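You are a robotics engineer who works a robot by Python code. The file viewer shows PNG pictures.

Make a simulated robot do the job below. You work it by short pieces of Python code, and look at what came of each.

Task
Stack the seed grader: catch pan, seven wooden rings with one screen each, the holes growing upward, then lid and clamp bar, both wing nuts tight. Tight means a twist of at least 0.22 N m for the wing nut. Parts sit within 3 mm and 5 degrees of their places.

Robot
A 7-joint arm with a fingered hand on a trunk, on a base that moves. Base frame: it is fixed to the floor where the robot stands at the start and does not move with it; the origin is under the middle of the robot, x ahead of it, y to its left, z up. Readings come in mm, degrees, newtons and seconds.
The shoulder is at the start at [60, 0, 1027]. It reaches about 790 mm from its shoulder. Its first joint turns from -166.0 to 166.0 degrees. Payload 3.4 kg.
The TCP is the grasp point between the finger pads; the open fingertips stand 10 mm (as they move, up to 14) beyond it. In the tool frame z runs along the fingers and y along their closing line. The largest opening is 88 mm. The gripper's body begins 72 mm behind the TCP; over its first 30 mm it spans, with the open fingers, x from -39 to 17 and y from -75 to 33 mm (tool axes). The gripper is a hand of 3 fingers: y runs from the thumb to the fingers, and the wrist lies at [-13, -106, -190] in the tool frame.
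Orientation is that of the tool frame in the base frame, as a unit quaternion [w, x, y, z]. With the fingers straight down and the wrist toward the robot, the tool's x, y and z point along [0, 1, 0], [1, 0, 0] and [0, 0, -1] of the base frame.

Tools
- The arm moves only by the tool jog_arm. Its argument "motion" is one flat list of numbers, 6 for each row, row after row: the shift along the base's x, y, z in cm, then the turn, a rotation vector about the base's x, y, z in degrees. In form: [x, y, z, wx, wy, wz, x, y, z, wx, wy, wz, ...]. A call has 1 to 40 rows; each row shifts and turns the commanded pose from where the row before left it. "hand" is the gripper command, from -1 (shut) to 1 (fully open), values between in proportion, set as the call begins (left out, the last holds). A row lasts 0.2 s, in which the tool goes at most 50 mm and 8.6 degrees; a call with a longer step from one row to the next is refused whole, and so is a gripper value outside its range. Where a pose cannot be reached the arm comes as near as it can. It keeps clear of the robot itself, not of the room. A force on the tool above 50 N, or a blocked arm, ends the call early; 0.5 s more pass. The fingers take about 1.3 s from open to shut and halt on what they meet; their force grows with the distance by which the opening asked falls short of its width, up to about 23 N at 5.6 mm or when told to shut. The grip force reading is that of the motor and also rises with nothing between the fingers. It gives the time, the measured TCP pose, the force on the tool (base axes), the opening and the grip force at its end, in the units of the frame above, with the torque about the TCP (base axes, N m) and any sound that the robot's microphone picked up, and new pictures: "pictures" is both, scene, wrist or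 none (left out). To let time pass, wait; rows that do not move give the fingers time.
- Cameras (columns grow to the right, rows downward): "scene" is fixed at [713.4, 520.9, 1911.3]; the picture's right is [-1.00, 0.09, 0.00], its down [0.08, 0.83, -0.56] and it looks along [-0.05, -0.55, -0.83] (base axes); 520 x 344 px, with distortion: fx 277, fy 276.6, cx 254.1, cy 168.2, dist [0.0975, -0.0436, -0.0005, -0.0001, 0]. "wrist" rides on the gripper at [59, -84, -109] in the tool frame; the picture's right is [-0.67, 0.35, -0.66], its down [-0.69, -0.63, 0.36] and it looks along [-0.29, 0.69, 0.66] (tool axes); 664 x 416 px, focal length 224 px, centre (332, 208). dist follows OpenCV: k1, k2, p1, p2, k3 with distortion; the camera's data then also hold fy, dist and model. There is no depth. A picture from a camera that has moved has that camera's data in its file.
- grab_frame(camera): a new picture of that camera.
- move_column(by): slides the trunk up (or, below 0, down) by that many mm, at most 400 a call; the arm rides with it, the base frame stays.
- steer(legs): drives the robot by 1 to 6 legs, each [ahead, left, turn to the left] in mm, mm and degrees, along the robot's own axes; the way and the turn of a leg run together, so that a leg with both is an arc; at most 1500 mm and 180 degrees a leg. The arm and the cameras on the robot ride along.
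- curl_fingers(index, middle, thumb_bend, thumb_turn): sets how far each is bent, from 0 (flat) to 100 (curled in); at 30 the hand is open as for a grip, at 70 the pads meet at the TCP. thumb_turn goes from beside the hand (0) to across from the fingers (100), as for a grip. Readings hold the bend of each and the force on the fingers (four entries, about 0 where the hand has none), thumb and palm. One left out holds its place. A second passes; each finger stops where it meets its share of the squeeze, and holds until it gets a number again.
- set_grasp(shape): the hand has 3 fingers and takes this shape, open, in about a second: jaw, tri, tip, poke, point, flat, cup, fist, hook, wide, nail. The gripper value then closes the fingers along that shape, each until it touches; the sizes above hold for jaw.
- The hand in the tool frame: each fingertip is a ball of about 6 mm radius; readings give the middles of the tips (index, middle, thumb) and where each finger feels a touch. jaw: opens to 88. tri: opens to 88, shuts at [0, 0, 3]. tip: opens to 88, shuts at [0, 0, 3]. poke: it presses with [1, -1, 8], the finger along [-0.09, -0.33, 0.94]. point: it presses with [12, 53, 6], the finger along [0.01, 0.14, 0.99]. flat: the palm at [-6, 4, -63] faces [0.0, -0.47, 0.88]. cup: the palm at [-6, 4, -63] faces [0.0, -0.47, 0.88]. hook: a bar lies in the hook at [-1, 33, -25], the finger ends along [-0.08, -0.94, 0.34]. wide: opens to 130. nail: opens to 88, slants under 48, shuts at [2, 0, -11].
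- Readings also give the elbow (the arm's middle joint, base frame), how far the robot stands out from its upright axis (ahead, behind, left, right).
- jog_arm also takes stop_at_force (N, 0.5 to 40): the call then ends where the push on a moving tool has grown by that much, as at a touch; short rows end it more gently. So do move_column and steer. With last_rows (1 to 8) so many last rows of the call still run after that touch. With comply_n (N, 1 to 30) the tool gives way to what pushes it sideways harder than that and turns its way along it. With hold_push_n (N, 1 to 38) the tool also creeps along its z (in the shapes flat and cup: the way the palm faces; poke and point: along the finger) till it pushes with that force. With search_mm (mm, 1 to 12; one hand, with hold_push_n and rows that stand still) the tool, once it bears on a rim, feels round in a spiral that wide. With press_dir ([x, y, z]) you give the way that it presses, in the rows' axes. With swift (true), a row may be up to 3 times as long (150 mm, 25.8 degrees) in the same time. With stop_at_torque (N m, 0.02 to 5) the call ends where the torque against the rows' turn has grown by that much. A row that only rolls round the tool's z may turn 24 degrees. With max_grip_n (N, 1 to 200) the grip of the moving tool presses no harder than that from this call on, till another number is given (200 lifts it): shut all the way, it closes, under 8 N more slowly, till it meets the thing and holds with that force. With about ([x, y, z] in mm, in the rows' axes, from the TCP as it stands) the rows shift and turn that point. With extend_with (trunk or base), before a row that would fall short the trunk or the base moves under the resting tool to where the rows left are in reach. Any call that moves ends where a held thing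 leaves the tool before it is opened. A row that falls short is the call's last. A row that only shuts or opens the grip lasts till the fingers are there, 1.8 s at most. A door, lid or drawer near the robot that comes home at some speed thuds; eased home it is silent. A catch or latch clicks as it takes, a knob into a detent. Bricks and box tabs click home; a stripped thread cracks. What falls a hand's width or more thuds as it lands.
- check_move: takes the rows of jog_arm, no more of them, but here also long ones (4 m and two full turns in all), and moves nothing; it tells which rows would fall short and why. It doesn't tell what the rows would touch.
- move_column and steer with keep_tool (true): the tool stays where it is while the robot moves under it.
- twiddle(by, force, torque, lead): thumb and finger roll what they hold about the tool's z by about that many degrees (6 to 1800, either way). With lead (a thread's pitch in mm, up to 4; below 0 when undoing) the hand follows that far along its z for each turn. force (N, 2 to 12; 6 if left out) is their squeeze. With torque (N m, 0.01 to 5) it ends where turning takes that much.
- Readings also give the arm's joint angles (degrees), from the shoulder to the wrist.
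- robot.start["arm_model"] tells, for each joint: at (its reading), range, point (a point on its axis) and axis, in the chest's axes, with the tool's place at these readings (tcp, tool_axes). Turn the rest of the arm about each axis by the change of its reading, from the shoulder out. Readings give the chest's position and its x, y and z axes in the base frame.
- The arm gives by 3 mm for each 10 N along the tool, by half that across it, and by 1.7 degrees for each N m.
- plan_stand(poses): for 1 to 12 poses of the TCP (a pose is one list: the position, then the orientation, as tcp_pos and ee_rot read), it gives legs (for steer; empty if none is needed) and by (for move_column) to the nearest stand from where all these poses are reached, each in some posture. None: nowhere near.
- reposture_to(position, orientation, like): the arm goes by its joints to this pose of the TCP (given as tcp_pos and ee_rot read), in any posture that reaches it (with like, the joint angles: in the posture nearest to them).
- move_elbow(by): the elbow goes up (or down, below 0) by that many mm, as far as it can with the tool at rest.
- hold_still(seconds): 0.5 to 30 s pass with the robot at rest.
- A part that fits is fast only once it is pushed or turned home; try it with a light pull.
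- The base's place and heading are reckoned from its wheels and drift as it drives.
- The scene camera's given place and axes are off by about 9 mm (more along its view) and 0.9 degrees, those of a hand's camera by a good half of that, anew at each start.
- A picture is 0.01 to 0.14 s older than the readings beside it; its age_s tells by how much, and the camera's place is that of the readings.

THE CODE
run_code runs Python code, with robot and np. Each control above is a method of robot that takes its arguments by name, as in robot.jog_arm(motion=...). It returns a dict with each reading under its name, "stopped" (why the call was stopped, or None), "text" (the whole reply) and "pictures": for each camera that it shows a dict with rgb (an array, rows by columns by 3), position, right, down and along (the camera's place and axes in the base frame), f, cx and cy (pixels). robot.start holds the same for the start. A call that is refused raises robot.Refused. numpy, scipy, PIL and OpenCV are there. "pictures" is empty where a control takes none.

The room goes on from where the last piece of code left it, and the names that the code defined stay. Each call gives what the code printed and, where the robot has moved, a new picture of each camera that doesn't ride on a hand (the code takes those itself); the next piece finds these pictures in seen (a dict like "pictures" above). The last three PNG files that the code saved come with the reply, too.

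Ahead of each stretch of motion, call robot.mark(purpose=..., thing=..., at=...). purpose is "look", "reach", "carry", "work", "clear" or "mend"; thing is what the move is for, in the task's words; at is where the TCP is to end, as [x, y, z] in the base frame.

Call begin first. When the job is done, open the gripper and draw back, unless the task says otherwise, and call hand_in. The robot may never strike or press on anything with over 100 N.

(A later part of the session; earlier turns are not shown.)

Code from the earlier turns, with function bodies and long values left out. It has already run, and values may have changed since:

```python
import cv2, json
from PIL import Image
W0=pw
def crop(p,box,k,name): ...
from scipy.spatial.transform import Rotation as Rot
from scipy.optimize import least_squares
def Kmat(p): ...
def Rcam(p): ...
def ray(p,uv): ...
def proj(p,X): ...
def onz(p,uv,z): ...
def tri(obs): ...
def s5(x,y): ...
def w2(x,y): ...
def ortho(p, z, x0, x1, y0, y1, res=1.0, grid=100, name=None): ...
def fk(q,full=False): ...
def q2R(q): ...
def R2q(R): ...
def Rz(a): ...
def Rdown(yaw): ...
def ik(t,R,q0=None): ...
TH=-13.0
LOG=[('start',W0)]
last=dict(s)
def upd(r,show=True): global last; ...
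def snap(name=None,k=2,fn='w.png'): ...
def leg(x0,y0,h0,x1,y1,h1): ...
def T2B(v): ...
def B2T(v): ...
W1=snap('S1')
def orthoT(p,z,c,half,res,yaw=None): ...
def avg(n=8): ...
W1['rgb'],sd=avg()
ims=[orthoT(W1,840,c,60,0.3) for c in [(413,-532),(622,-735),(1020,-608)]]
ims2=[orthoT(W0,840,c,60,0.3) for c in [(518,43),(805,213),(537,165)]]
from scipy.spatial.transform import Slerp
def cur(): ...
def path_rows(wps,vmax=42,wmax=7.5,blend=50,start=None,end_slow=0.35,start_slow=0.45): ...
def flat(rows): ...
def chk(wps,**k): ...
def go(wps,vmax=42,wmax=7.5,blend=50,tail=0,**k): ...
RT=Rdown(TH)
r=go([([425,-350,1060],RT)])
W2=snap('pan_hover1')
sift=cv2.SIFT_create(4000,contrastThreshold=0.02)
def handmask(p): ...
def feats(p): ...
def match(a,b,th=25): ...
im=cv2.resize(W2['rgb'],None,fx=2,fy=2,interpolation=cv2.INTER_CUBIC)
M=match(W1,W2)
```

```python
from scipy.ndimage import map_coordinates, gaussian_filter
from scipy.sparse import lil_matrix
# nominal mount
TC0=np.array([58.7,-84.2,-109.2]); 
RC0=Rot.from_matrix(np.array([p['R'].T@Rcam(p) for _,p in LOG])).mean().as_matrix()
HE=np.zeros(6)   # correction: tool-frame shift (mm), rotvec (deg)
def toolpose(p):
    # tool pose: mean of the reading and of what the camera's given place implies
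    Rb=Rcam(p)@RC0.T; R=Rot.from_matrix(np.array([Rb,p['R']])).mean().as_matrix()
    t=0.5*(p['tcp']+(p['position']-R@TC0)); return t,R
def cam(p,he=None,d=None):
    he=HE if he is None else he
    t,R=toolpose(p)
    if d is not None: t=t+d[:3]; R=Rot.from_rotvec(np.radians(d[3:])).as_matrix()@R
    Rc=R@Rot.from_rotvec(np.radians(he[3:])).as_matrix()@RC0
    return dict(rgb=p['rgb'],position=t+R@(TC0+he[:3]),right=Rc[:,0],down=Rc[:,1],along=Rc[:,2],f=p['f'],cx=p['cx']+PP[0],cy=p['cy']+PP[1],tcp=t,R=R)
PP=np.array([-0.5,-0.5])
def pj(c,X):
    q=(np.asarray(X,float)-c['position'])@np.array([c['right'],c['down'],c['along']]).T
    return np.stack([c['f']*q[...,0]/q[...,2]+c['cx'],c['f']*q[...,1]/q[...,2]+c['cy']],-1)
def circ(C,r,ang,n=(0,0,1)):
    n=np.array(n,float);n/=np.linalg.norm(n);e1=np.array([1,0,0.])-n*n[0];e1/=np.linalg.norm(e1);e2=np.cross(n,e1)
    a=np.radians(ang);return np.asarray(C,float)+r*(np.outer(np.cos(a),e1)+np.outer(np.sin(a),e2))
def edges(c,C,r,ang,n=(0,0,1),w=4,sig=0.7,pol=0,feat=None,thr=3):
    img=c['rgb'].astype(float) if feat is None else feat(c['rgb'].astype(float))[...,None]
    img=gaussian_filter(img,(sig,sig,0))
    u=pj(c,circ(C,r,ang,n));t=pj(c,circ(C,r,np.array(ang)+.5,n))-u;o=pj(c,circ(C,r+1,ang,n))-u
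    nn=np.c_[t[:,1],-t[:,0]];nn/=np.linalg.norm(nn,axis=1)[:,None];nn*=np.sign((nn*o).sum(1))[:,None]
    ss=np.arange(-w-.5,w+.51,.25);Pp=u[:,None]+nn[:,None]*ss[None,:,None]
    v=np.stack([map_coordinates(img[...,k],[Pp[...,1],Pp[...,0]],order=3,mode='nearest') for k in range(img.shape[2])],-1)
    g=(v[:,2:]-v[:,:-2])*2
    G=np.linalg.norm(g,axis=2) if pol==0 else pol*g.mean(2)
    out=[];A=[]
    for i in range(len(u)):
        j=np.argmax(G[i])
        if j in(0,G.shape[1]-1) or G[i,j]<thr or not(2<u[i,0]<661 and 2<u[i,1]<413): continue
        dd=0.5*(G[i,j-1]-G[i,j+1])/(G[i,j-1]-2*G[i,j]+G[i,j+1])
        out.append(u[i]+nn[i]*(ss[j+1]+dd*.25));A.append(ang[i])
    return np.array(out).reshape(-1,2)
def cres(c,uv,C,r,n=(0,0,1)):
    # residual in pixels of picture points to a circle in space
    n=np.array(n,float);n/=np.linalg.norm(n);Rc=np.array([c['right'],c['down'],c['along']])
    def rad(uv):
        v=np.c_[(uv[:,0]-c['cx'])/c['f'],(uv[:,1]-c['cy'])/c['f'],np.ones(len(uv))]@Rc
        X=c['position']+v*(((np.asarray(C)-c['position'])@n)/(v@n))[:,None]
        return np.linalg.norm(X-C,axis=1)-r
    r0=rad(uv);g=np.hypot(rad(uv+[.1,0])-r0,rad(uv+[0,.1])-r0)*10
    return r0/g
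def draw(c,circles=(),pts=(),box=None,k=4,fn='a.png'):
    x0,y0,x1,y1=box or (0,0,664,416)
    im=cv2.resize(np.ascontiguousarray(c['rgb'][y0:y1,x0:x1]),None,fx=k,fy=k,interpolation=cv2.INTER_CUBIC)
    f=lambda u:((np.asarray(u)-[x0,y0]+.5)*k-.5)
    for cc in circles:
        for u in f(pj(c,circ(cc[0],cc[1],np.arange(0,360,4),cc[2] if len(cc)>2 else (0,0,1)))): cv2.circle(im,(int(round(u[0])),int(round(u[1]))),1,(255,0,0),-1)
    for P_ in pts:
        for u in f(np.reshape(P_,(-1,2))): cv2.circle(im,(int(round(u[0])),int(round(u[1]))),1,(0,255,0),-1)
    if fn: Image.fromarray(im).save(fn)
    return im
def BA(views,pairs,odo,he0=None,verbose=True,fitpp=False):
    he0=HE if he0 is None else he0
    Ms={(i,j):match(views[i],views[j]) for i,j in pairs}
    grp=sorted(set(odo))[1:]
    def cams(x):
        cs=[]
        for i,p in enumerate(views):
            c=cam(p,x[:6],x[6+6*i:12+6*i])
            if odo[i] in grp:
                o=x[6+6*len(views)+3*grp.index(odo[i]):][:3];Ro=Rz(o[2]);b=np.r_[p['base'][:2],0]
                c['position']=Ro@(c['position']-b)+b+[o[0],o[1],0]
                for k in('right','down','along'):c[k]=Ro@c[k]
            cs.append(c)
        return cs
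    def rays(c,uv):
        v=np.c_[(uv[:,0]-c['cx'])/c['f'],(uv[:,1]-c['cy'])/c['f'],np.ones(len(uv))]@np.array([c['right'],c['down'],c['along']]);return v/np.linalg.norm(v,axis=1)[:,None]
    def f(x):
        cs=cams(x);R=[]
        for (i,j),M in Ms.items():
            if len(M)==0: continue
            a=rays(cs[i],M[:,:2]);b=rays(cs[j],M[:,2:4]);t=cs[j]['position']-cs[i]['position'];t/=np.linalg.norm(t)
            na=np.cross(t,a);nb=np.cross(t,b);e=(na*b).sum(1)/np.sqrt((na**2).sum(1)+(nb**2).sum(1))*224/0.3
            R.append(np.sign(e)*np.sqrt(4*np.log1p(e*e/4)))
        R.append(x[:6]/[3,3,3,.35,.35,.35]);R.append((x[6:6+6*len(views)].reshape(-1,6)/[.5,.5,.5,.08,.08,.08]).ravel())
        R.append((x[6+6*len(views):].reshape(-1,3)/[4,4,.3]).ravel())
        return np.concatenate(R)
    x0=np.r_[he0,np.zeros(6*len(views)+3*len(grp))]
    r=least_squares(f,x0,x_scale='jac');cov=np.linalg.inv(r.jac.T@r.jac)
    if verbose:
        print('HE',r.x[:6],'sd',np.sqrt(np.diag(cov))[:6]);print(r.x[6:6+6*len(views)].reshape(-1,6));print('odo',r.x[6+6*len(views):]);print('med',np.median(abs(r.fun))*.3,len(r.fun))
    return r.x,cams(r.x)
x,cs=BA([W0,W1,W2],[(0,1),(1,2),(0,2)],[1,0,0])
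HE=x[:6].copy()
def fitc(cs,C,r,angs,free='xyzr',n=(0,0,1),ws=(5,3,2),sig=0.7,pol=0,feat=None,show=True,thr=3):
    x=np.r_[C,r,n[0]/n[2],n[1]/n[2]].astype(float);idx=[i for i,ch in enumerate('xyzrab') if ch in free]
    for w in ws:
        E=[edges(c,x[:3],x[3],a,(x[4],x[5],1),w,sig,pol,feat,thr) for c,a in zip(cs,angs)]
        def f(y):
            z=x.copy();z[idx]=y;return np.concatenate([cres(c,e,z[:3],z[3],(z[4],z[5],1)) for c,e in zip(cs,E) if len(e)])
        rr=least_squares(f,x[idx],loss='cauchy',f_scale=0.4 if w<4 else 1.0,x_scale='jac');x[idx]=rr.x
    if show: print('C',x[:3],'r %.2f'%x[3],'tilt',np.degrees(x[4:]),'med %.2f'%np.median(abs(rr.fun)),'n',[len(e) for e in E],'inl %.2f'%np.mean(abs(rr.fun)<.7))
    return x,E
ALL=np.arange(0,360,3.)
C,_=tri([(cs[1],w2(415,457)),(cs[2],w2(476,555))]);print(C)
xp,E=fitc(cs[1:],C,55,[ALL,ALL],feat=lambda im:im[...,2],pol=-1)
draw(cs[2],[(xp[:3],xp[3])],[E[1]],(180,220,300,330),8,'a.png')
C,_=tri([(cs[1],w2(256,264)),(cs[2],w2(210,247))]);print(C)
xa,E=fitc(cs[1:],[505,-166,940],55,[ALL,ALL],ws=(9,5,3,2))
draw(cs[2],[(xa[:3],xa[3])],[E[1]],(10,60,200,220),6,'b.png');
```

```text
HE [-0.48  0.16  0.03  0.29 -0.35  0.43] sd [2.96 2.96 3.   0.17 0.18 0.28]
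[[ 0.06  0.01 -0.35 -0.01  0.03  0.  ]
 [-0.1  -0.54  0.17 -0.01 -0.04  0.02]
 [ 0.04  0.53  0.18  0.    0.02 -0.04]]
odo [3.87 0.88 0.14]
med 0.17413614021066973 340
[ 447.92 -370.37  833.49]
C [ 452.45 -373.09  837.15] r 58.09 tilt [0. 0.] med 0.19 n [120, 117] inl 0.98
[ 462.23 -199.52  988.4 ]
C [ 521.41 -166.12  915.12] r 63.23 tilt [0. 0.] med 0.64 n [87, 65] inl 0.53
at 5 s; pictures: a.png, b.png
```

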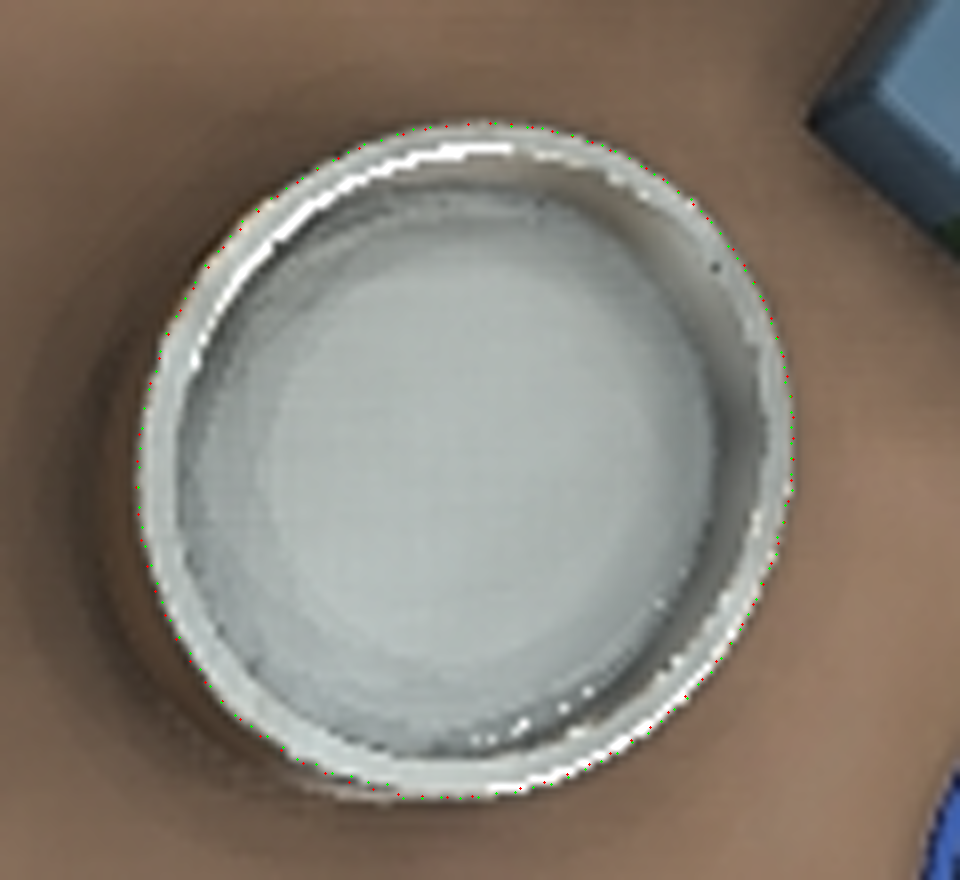

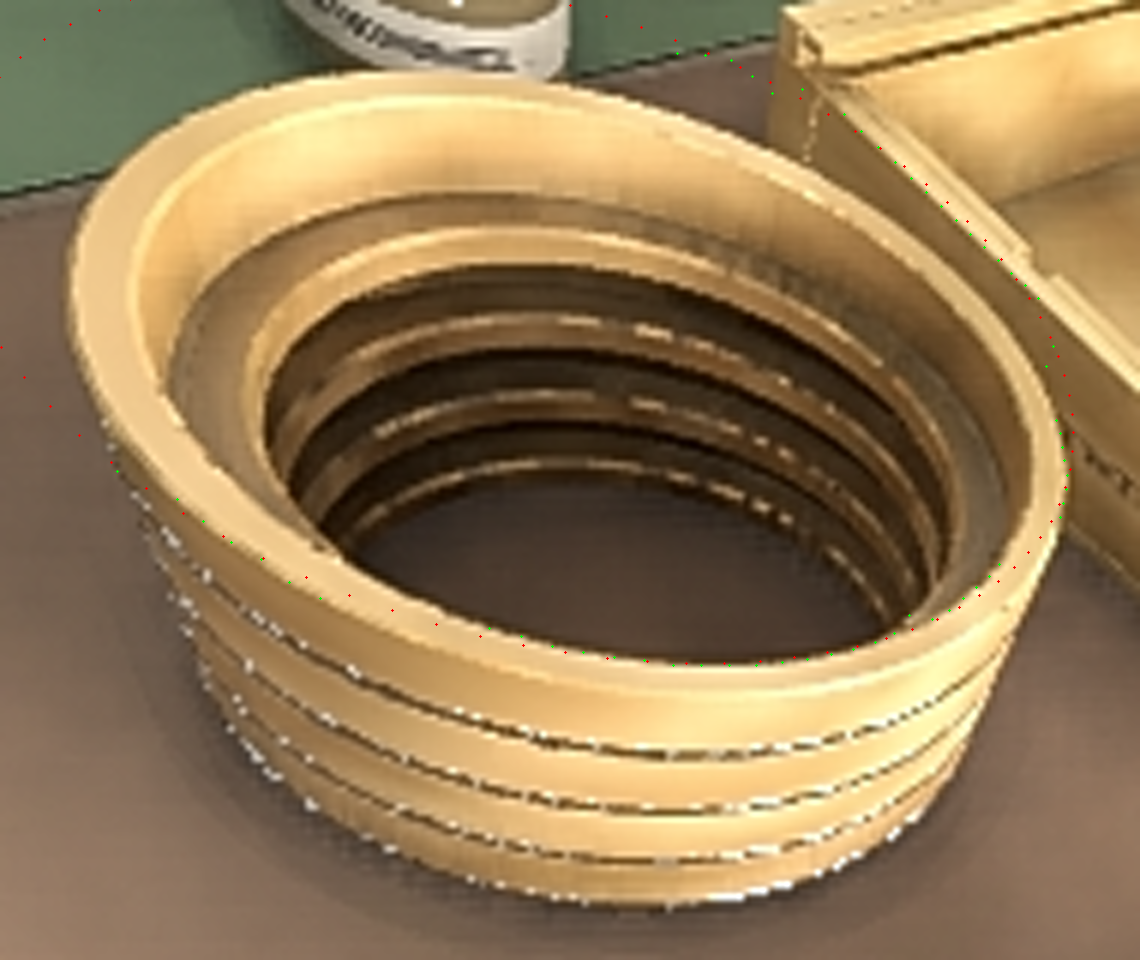

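```python
def zp(pts,box,k): return (np.array(pts,float)+.5)/k-.5+np.array(box[:2])
def fitp(cs,pts,C,r,free='xyzr',n=(0,0,1)):
    x=np.r_[C,r,n[0]/n[2],n[1]/n[2]].astype(float);idx=[i for i,ch in enumerate('xyzrab') if ch in free]
    def f(y):
        z=x.copy();z[idx]=y;return np.concatenate([cres(c,e,z[:3],z[3],(z[4],z[5],1)) for c,e in zip(cs,pts)])
    rr=least_squares(f,x[idx],x_scale='jac');x[idx]=rr.x;print('pts C',x[:3],'r %.2f'%x[3],np.degrees(x[4:]),'res %.2f'%rr.fun.std());return x
o2=zp([(68,280),(100,185),(200,110),(400,70),(600,95),(800,180),(950,280),(1068,470),(1000,610),(880,675),(720,697),(550,675),(350,612),(200,515)],(10,60),6)
o1=zp([(131,320),(200,190),(440,119),(700,170),(900,290),(1020,490),(950,620),(730,690),(500,665),(280,565)],(70,90),10)
xa=fitp(cs[1:],[o1,o2],[505,-166,920],58)
xa,E=fitc(cs[1:],xa[:3],xa[3],[ALL,ALL],ws=(2,1.5))
i2=zp([(127,300),(170,180),(260,120),(430,95),(620,125),(800,205),(950,320),(1035,470),(985,575),(860,645),(720,665),(550,640),(350,565),(200,455)],(10,60),6)
xi=fitp([cs[2]],[i2],xa[:3],50,'xyr')
l2=zp([(168,385),(230,275),(350,212),(500,192),(650,212),(800,275),(930,375),(1003,490)],(10,60),6)
xl=fitp([cs[2]],[l2],xa[:3],xi[3],'z');xl=fitp([cs[2]],[l2],xl[:3],xi[3],'zr')
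k2=zp([(245,390),(300,290),(400,240),(520,225),(680,255),(830,330),(930,420),(967,520)],(10,60),6)
xk=fitp([cs[2]],[k2],xl[:3],42,'r')
for nm,pp in {'seam1':[(150,545),(300,650),(500,730),(700,757),(850,735),(980,675)],'seam2':[(260,680),(400,760),(600,808),(750,808),(900,765)],'seam3':[(250,720),(400,810),(650,860),(800,845),(920,790)],'seam4':[(310,805),(470,878),(670,905),(800,880),(900,830)]}.items():
    print(nm,end=' ');fitp([cs[2]],[zp(pp,(10,60),6)],xa[:3],xa[3],'z')
draw(cs[2],[(xa[:3],xa[3]),(xi[:3],xi[3]),(xl[:3],xl[3])],[E[1]],(10,60,200,220),6,'a.png');
# seat
s1=zp([(688,320),(720,245),(800,213),(880,250),(935,330),(940,410),(880,478),(820,484),(740,440),(700,380)],(170,160),7)
s2=zp([(828,280),(860,205),(930,174),(1000,200),(1055,280),(1076,380),(1050,470),(985,503),(910,470),(850,380)],(180,180),6)
xs=fitp(cs[1:],[s1,s2],[590,-520,850],60)
for nm,a,b in [('rodL',zp([(688,215)],(170,160),7),zp([(812,190)],(180,180),6)),('rodR',zp([(955,468)],(170,160),7),zp([(1088,462)],(180,180),6)),('screw',zp([(585,198)],(170,160),7),zp([(678,158)],(180,180),6)),('corner',zp([(505,328)],(170,160),7),zp([(606,330)],(180,180),6)),('cornertop',zp([(523,315)],(170,160),7),zp([(655,302)],(180,180),6)),('box',[w2(438,365)],[w2(498,402)])]:
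    print(nm,*tri([(cs[1],a[0]),(cs[2],b[0])]))
draw(cs[2],[(xs[:3],xs[3])],[s2],(270,170,390,300),8,'b.png');
```

```text
pts C [ 514.79 -174.67  913.18] r 57.35 [0. 0.] res 0.58
C [ 515.29 -174.87  912.93] r 57.80 tilt [0. 0.] med 0.20 n [99, 116] inl 0.87
pts C [ 515.11 -173.84  912.93] r 52.19 [0. 0.] res 1.00
pts C [ 515.29 -174.87  891.34] r 52.19 [0. 0.] res 0.59
pts C [ 515.29 -174.87  891.77] r 51.94 [0. 0.] res 0.57
pts C [ 515.29 -174.87  891.77] r 45.14 [0. 0.] res 0.51
seam1 pts C [ 515.29 -174.87  890.17] r 57.80 [0. 0.] res 1.20
seam2 pts C [ 515.29 -174.87  867.02] r 57.80 [0. 0.] res 0.19
seam3 pts C [ 515.29 -174.87  843.25] r 57.80 [0. 0.] res 0.43
seam4 pts C [ 515.29 -174.87  820.98] r 57.80 [0. 0.] res 0.24
pts C [ 592.3  -518.4   857.45] r 57.92 [0. 0.] res 0.49
rodL [ 609.29 -447.48  855.87] [np.float64(0.7383304160107743), np.float64(0.7383304160107182)]
rodR [ 584.83 -599.29  842.96] [np.float64(0.19237145341426296), np.float64(0.19237145341446613)]
screw [ 622.93 -418.2   810.84] [np.float64(0.2727217432666662), np.float64(0.2727217432668133)]
corner [ 550.97 -415.27  813.17] [np.float64(0.15058090342099797), np.float64(0.1505809034208903)]
cornertop [ 546.6  -414.07  842.42] [np.float64(3.5168015117132154), np.float64(3.5168015117131235)]
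box [ 583.76 -337.87  804.39] [np.float64(0.10725289818765406), np.float64(0.1072528981877805)]
at 5 s; pictures: a.png, b.png
```

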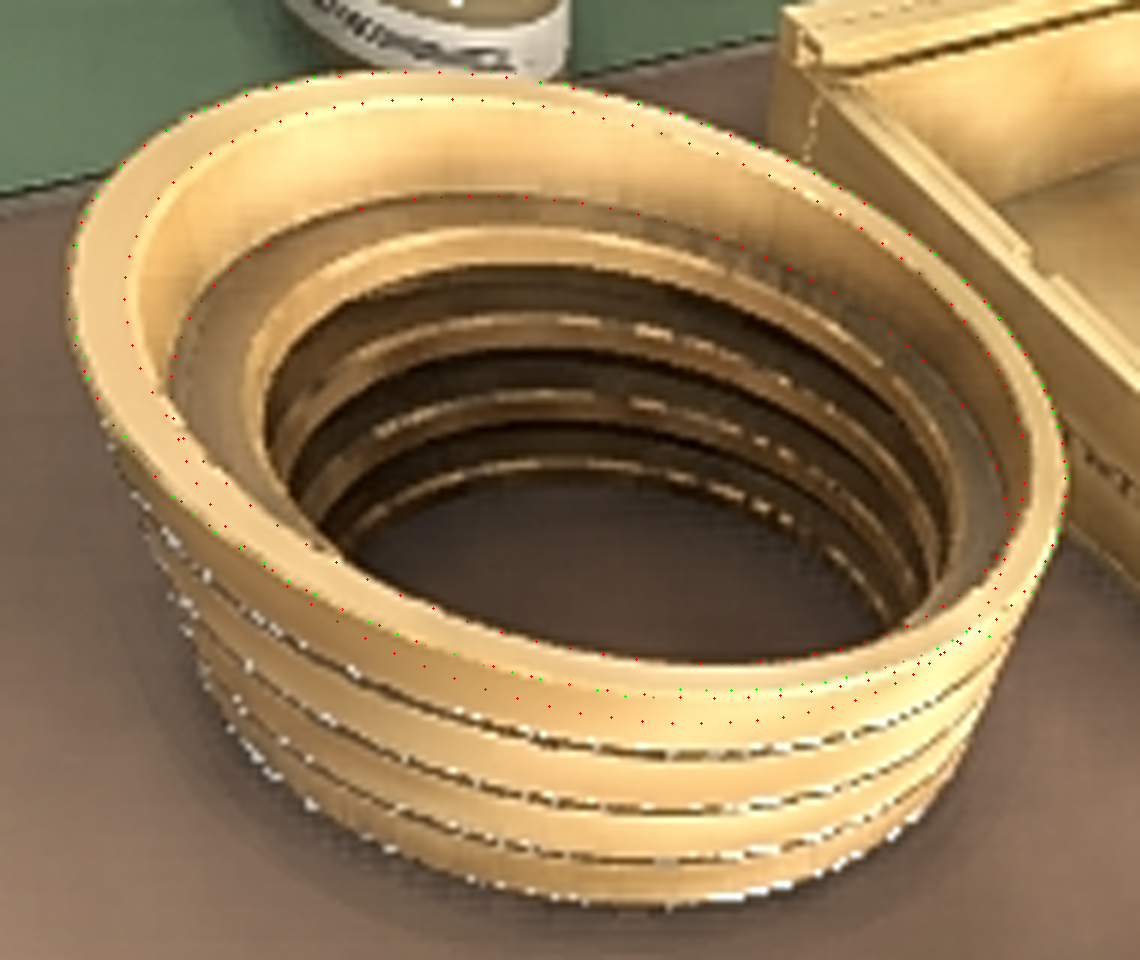

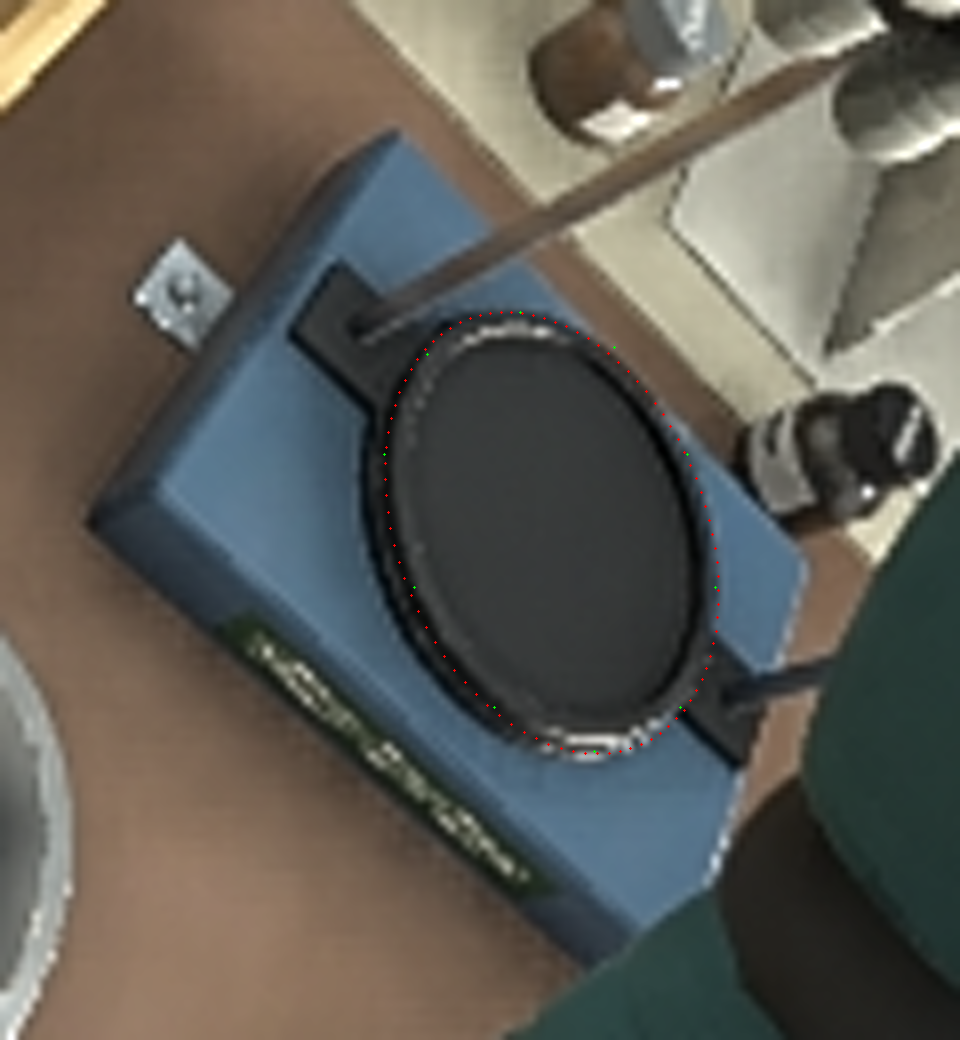

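```python
PS=seen['scene']
fr=[robot.grab_frame(camera='scene')['pictures']['scene']['rgb'].astype(float) for _ in range(6)]
PS['rgb']=np.mean(fr,0).round().astype('u1')
box=(280,45,380,125);k=12
im=cv2.resize(np.ascontiguousarray(PS['rgb'][box[1]:box[3],box[0]:box[2]]),None,fx=k,fy=k,interpolation=cv2.INTER_CUBIC)
t,R=cur()
for tp in last['fingertips']+[[-6,4,-63],[-13,-106,-190],[59,-84,-109]]:
    u=(proj(PS,t+R@np.array(tp))-box[:2]+.5)*k; cv2.circle(im,(int(u[0]),int(u[1])),6,(255,0,0),-1)
Image.fromarray(im).save('a.png')
crop(W2,(350,130,460,210),10,'b.png')
crop(W2,(260,290,380,416),8,'c.png')
print(last['text'])
```

```text
time_s: 5.1
tcp_pos: [424.4, -350.2, 1059.4]
ee_rot: [0.0, 0.782, 0.623, 0.001]
contact_force: [-0.1, -1.0, -0.6]
torque: [0.0, 0.02, -0.02]
grip_width: 130.0
grasp_force: 0.1
shape: wide
bend: [13.0, 15.0, 0.0, 100.0]
finger forces: [0.0, 0.0, 0.0, 0.1, 0.0, 0.1]
fingertips: [[5.2, 70.1, -12.9], [-9.4, 70.8, -10.8], [-1.2, -71.4, -13.5]]
joint angles: [-15.3, -25.5, -41.1, 120.6, -0.1, 45.4, -28.0]
elbow: [61.8, -162.8, 1275.2]
joints allow a turn about the tool's z of: [170.0, -120.0]
trunk travel left (down, up): [-500.0, 90.0]
robot x, y, heading: [91.4, -123.6, -12.7]
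stands out: [457.0, 279.0, 266.0, 280.0]
chest position: [91.6, -121.9, 1027.0]
chest axes: [[0.9743, -0.2254, 0.0008], [0.2254, 0.9743, -0.0003], [-0.0007, 0.0004, 1.0]]
at 5 s; pictures: a.png, b.png, c.png
```

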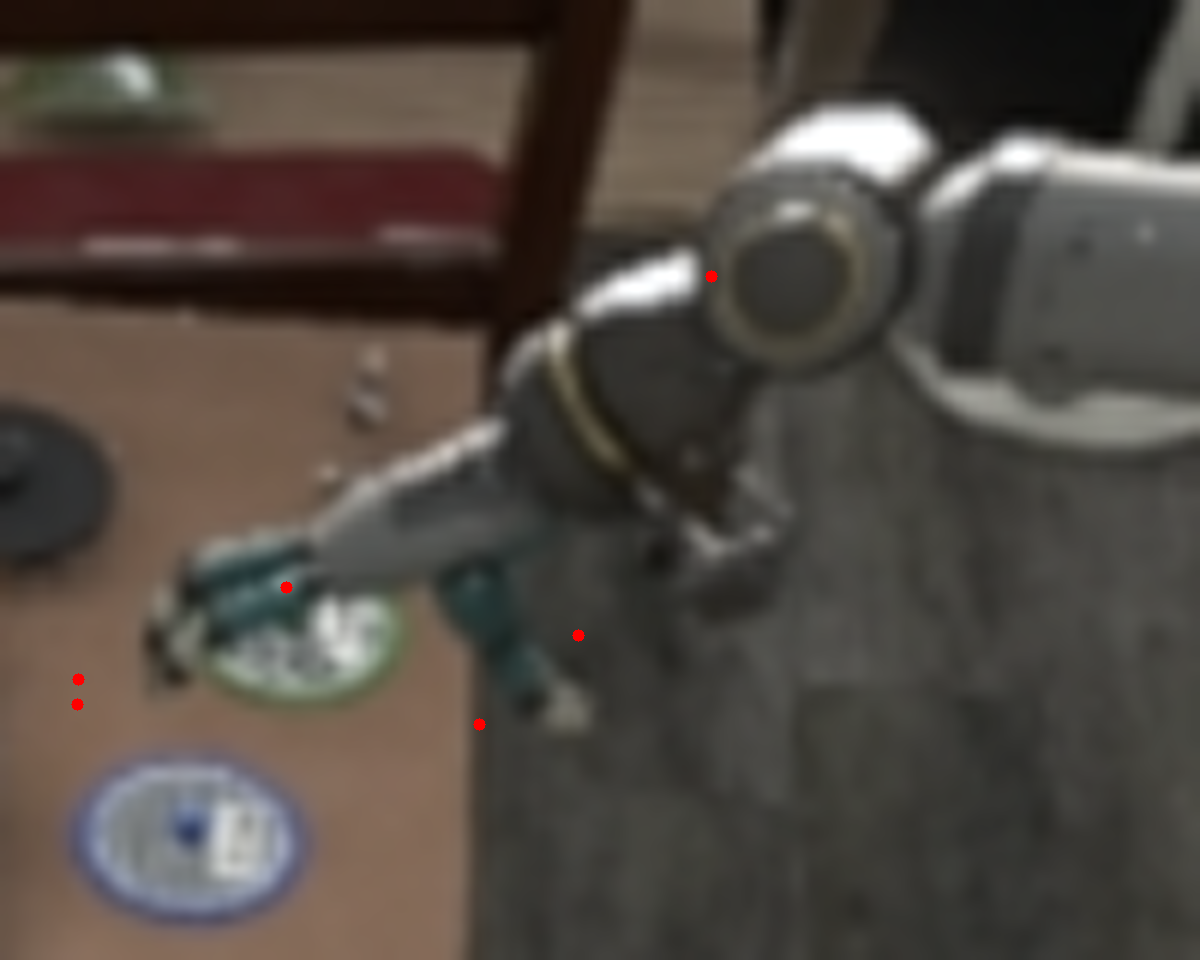

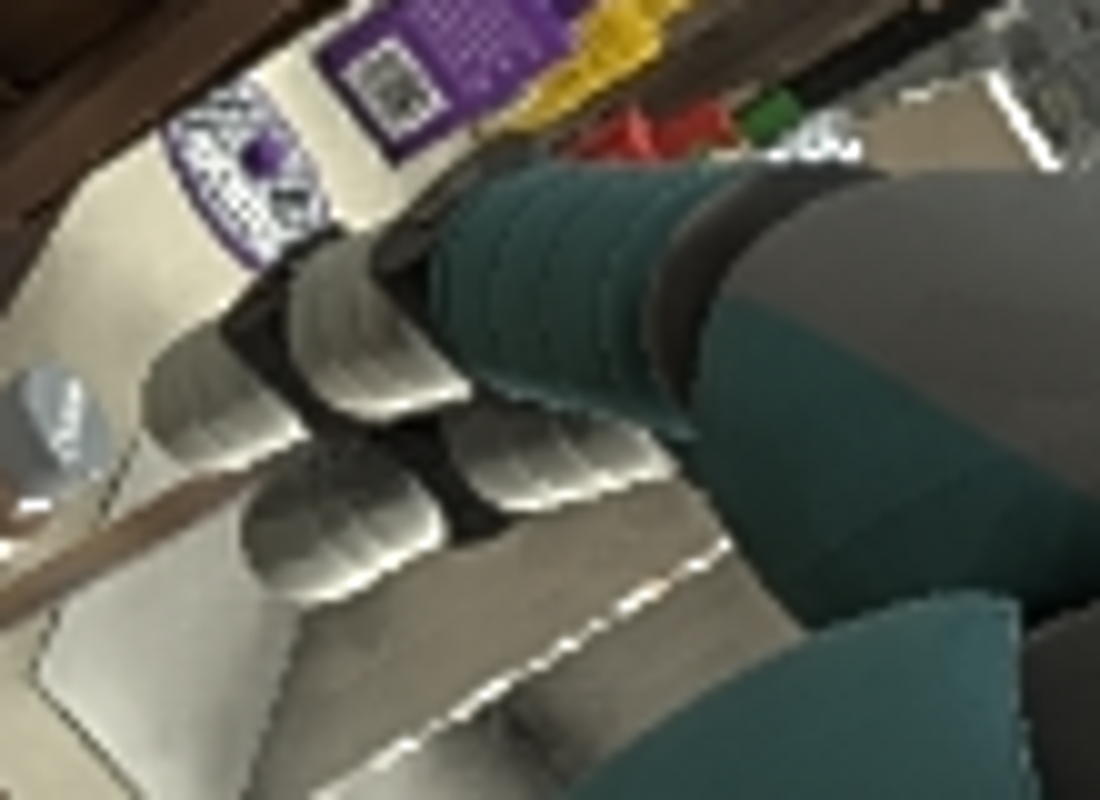

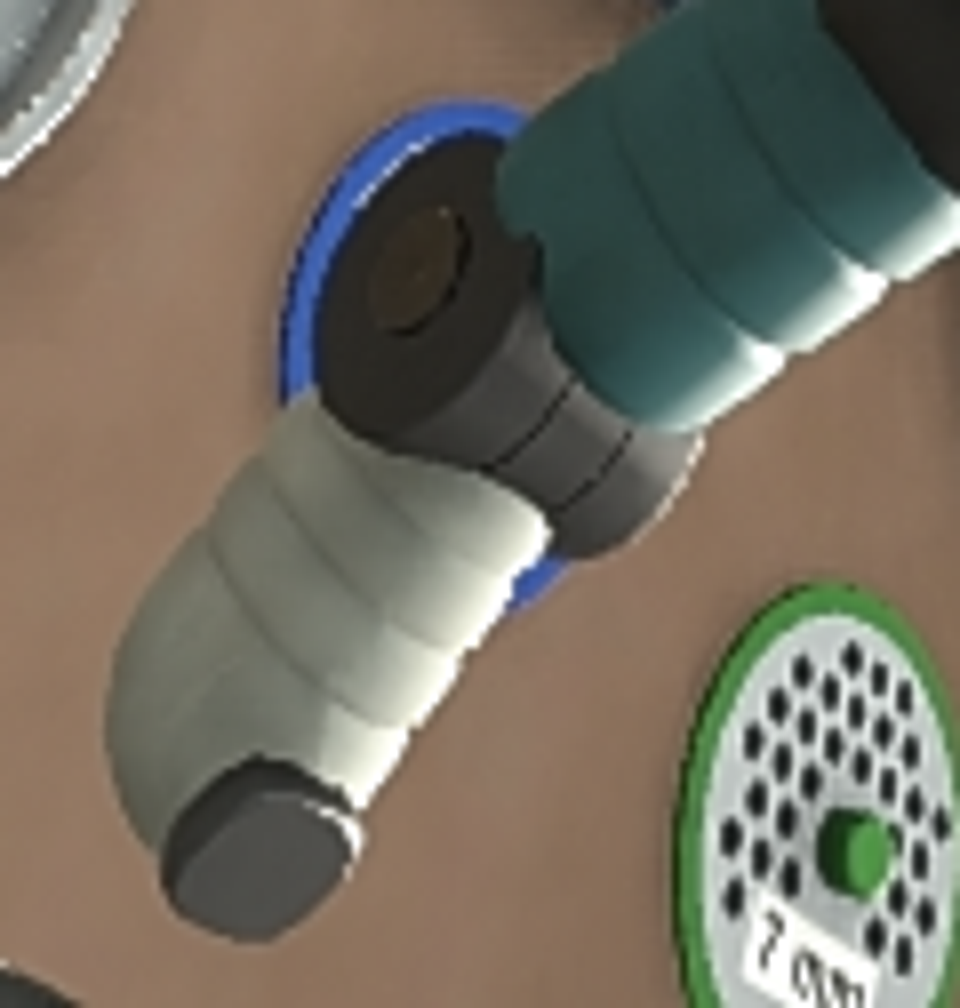

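```python
def sideview(p,x=0,res=0.25,y0=-90,y1=90,z0=-90,z1=30):
    c=cam(p);ys=np.arange(y0,y1,res);zs=np.arange(z0,z1,res);Z,Y=np.meshgrid(zs,ys,indexing='ij')
    X=np.stack([np.full_like(Y,x),Y,Z],-1)@c['R'].T+c['tcp'];uv=pj(c,X)
    im=cv2.remap(p['rgb'],uv[...,0].astype('f4'),uv[...,1].astype('f4'),cv2.INTER_CUBIC)
    for t in p['tips']: cv2.circle(im,(int((t[1]-y0)/res),int((t[2]-z0)/res)),int(6/res),(255,0,0),1)
    for y in range(y0,y1,10): cv2.line(im,(int((y-y0)/res),im.shape[0]-8),(int((y-y0)/res),im.shape[0]),(255,255,0),1)
    return im
Image.fromarray(np.vstack([np.hstack([sideview(W1,0),sideview(W1,5.5)]),np.hstack([sideview(W2,0),sideview(W2,5.5)])])).save('a.png')
```

```text
at 5 s; pictures: a.png
```

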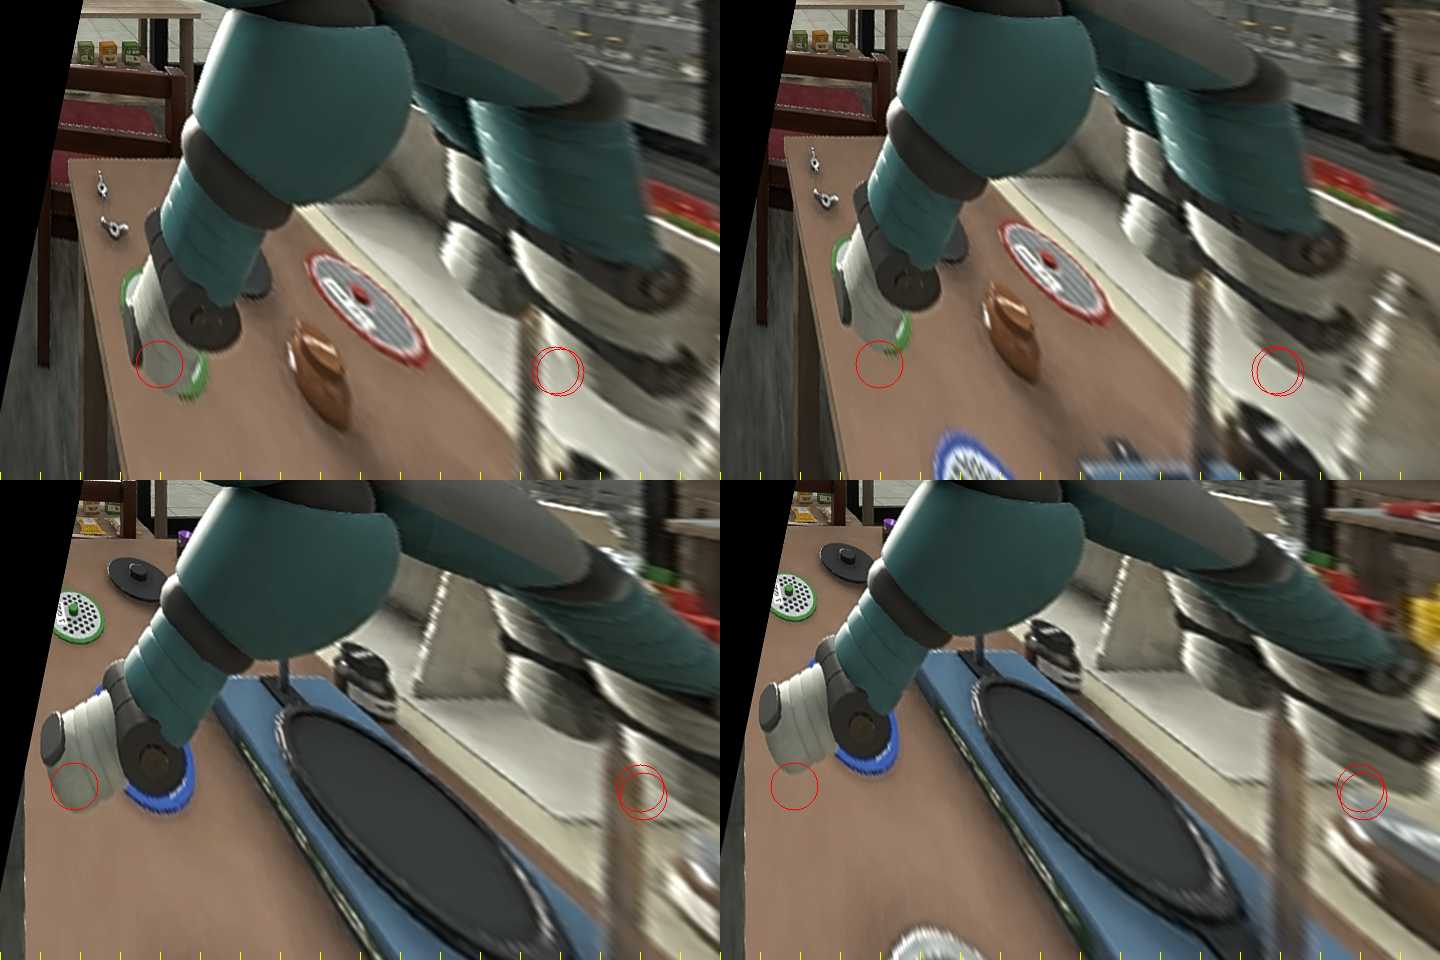

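```python
def hv(mm): return float(np.clip(mm/44-1,-1,1))
def shot(name,n=4,fn='w.png'):
    p=snap(name,fn=None);p['rgb'],_=avg(n)
    if fn: Image.fromarray(p['rgb']).resize((1328,832),Image.BICUBIC).save(fn)
    return p
g=xp[:3]+RT@np.array([0,-55,0])
robot.mark(purpose='reach',thing='catch pan',at=[float(g[0]),float(g[1]),828])
r=upd(robot.set_grasp(shape='jaw'))
chk([([g[0],g[1],880],RT),([g[0],g[1],820],RT)])
r=go([([g[0],g[1],875],RT)],hand=hv(30));print(r['fingertips'])
W3=shot('pan_hover2')
```

```text
t 6.0 tcp [424.5, -350.4, 1059.5] q [0.0, 0.782, 0.623, 0.001] F [-1.0, -0.4, 0.6] T [0.05, -0.01, -0.01] w 87.9 gf 0.2 stop None
8 rows: every row is in reach
fingertips at the last pose, as now bent (base frame): [[450.0, -368.0, 819.0], [448.0, -382.0, 818.0], [349.0, -348.0, 820.0]]
t 8.0 tcp [400.2, -361.5, 875.4] q [0.0, 0.782, 0.623, 0.001] F [-0.3, -1.3, 0.8] T [0.02, -0.02, -0.01] w 29.6 gf 0.0 stop None
  err [ 1.34 -0.78  0.4 ] [ 0.07 -0.09  0.09] joints [-51.2, -23.7, -90.6, 140.7, 8.8, 11.4, -53.6] chest z 1027.5
[[4.3, 21.2, 3.7], [-8.8, 20.7, 3.0], [0.4, -22.4, 4.0]]
at 8 s; pictures: scene, w.png
```

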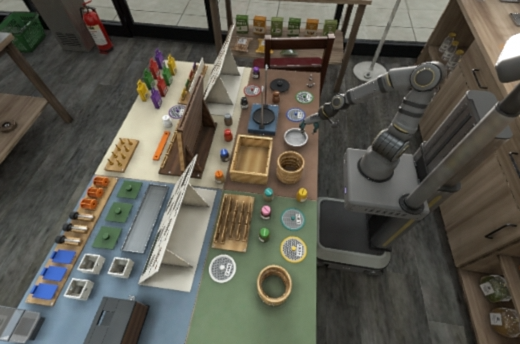

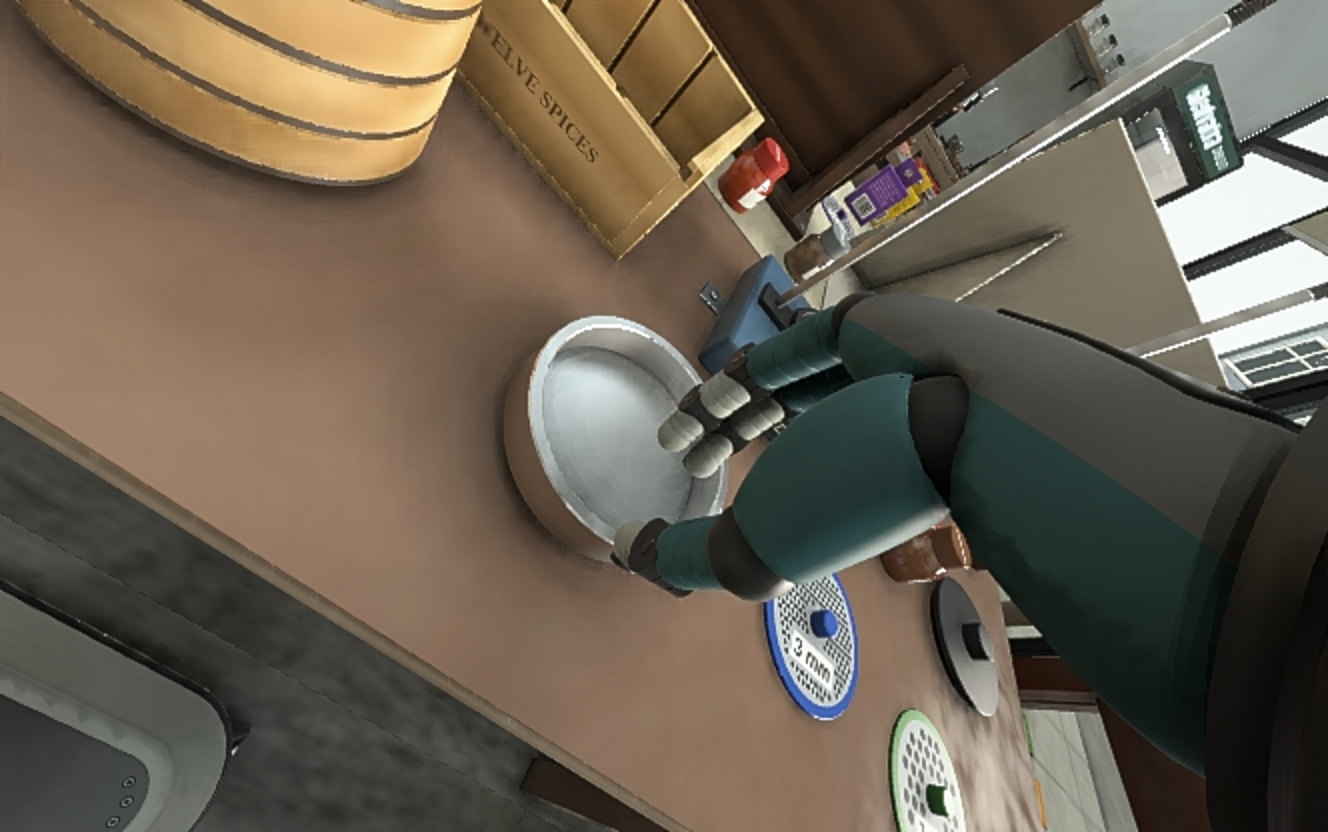

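```python
x,cs=BA([W0,W1,W2,W3],[(0,1),(1,2),(0,2),(2,3),(1,3)],[1,0,0,0]);HE=x[:6].copy()
A3=np.r_[np.arange(-20,200,2.)]
xp,E=fitc(cs[1:],xp[:3],58,[ALL,ALL,A3],feat=lambda im:im[...,2],pol=-1)
for i in range(3): fitc([cs[1+i]],xp[:3],58,[[ALL,ALL,A3][i]],'xyz',feat=lambda im:im[...,2],pol=-1)
def tipdraw(p,box,k,fn=None,c=None):
    c=c or cam(p);im=draw(c,box=box,k=k,fn=None)
    for t in p['tips']:
        X=c['tcp']+c['R']@np.array(t);v=X-c['position'];d=np.linalg.norm(v)
        for u in (pj(c,circ(X,6,np.arange(0,360,15),v))-box[:2]+.5)*k-.5: cv2.circle(im,(int(round(u[0])),int(round(u[1]))),1,(255,0,0),-1)
    if fn: Image.fromarray(im).save(fn)
    return im
tipdraw(W3,(290,170,400,300),9,'a.png')
draw(cs[3],[(xp[:3],xp[3])],[E[2]],(240,140,380,300),7,'b.png');
tipdraw(W1,(270,160,400,350),7,'c.png');
```

```text
HE [-0.46  0.15  0.03  0.31 -0.48  0.34] sd [2.96 2.96 3.   0.12 0.13 0.27]
[[ 0.06  0.01 -0.37 -0.02  0.06  0.  ]
 [ 0.08 -0.41  0.13 -0.02 -0.05  0.  ]
 [-0.27  0.13  0.49 -0.02  0.04 -0.05]
 [ 0.13  0.27 -0.25  0.02 -0.03  0.03]]
odo [3.67 0.73 0.13]
med 0.16833750807391057 425
C [ 451.25 -374.01  839.11] r 57.82 tilt [0. 0.] med 0.23 n [120, 120, 105] inl 0.94
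C [ 451.79 -373.71  837.99] r 58.00 tilt [0. 0.] med 0.16 n [120] inl 0.99
C [ 451.82 -374.09  838.03] r 58.00 tilt [0. 0.] med 0.21 n [118] inl 0.98
C [ 450.63 -374.45  839.71] r 58.00 tilt [0. 0.] med 0.09 n [104] inl 0.96
at 8 s; pictures: a.png, b.png, c.png
```

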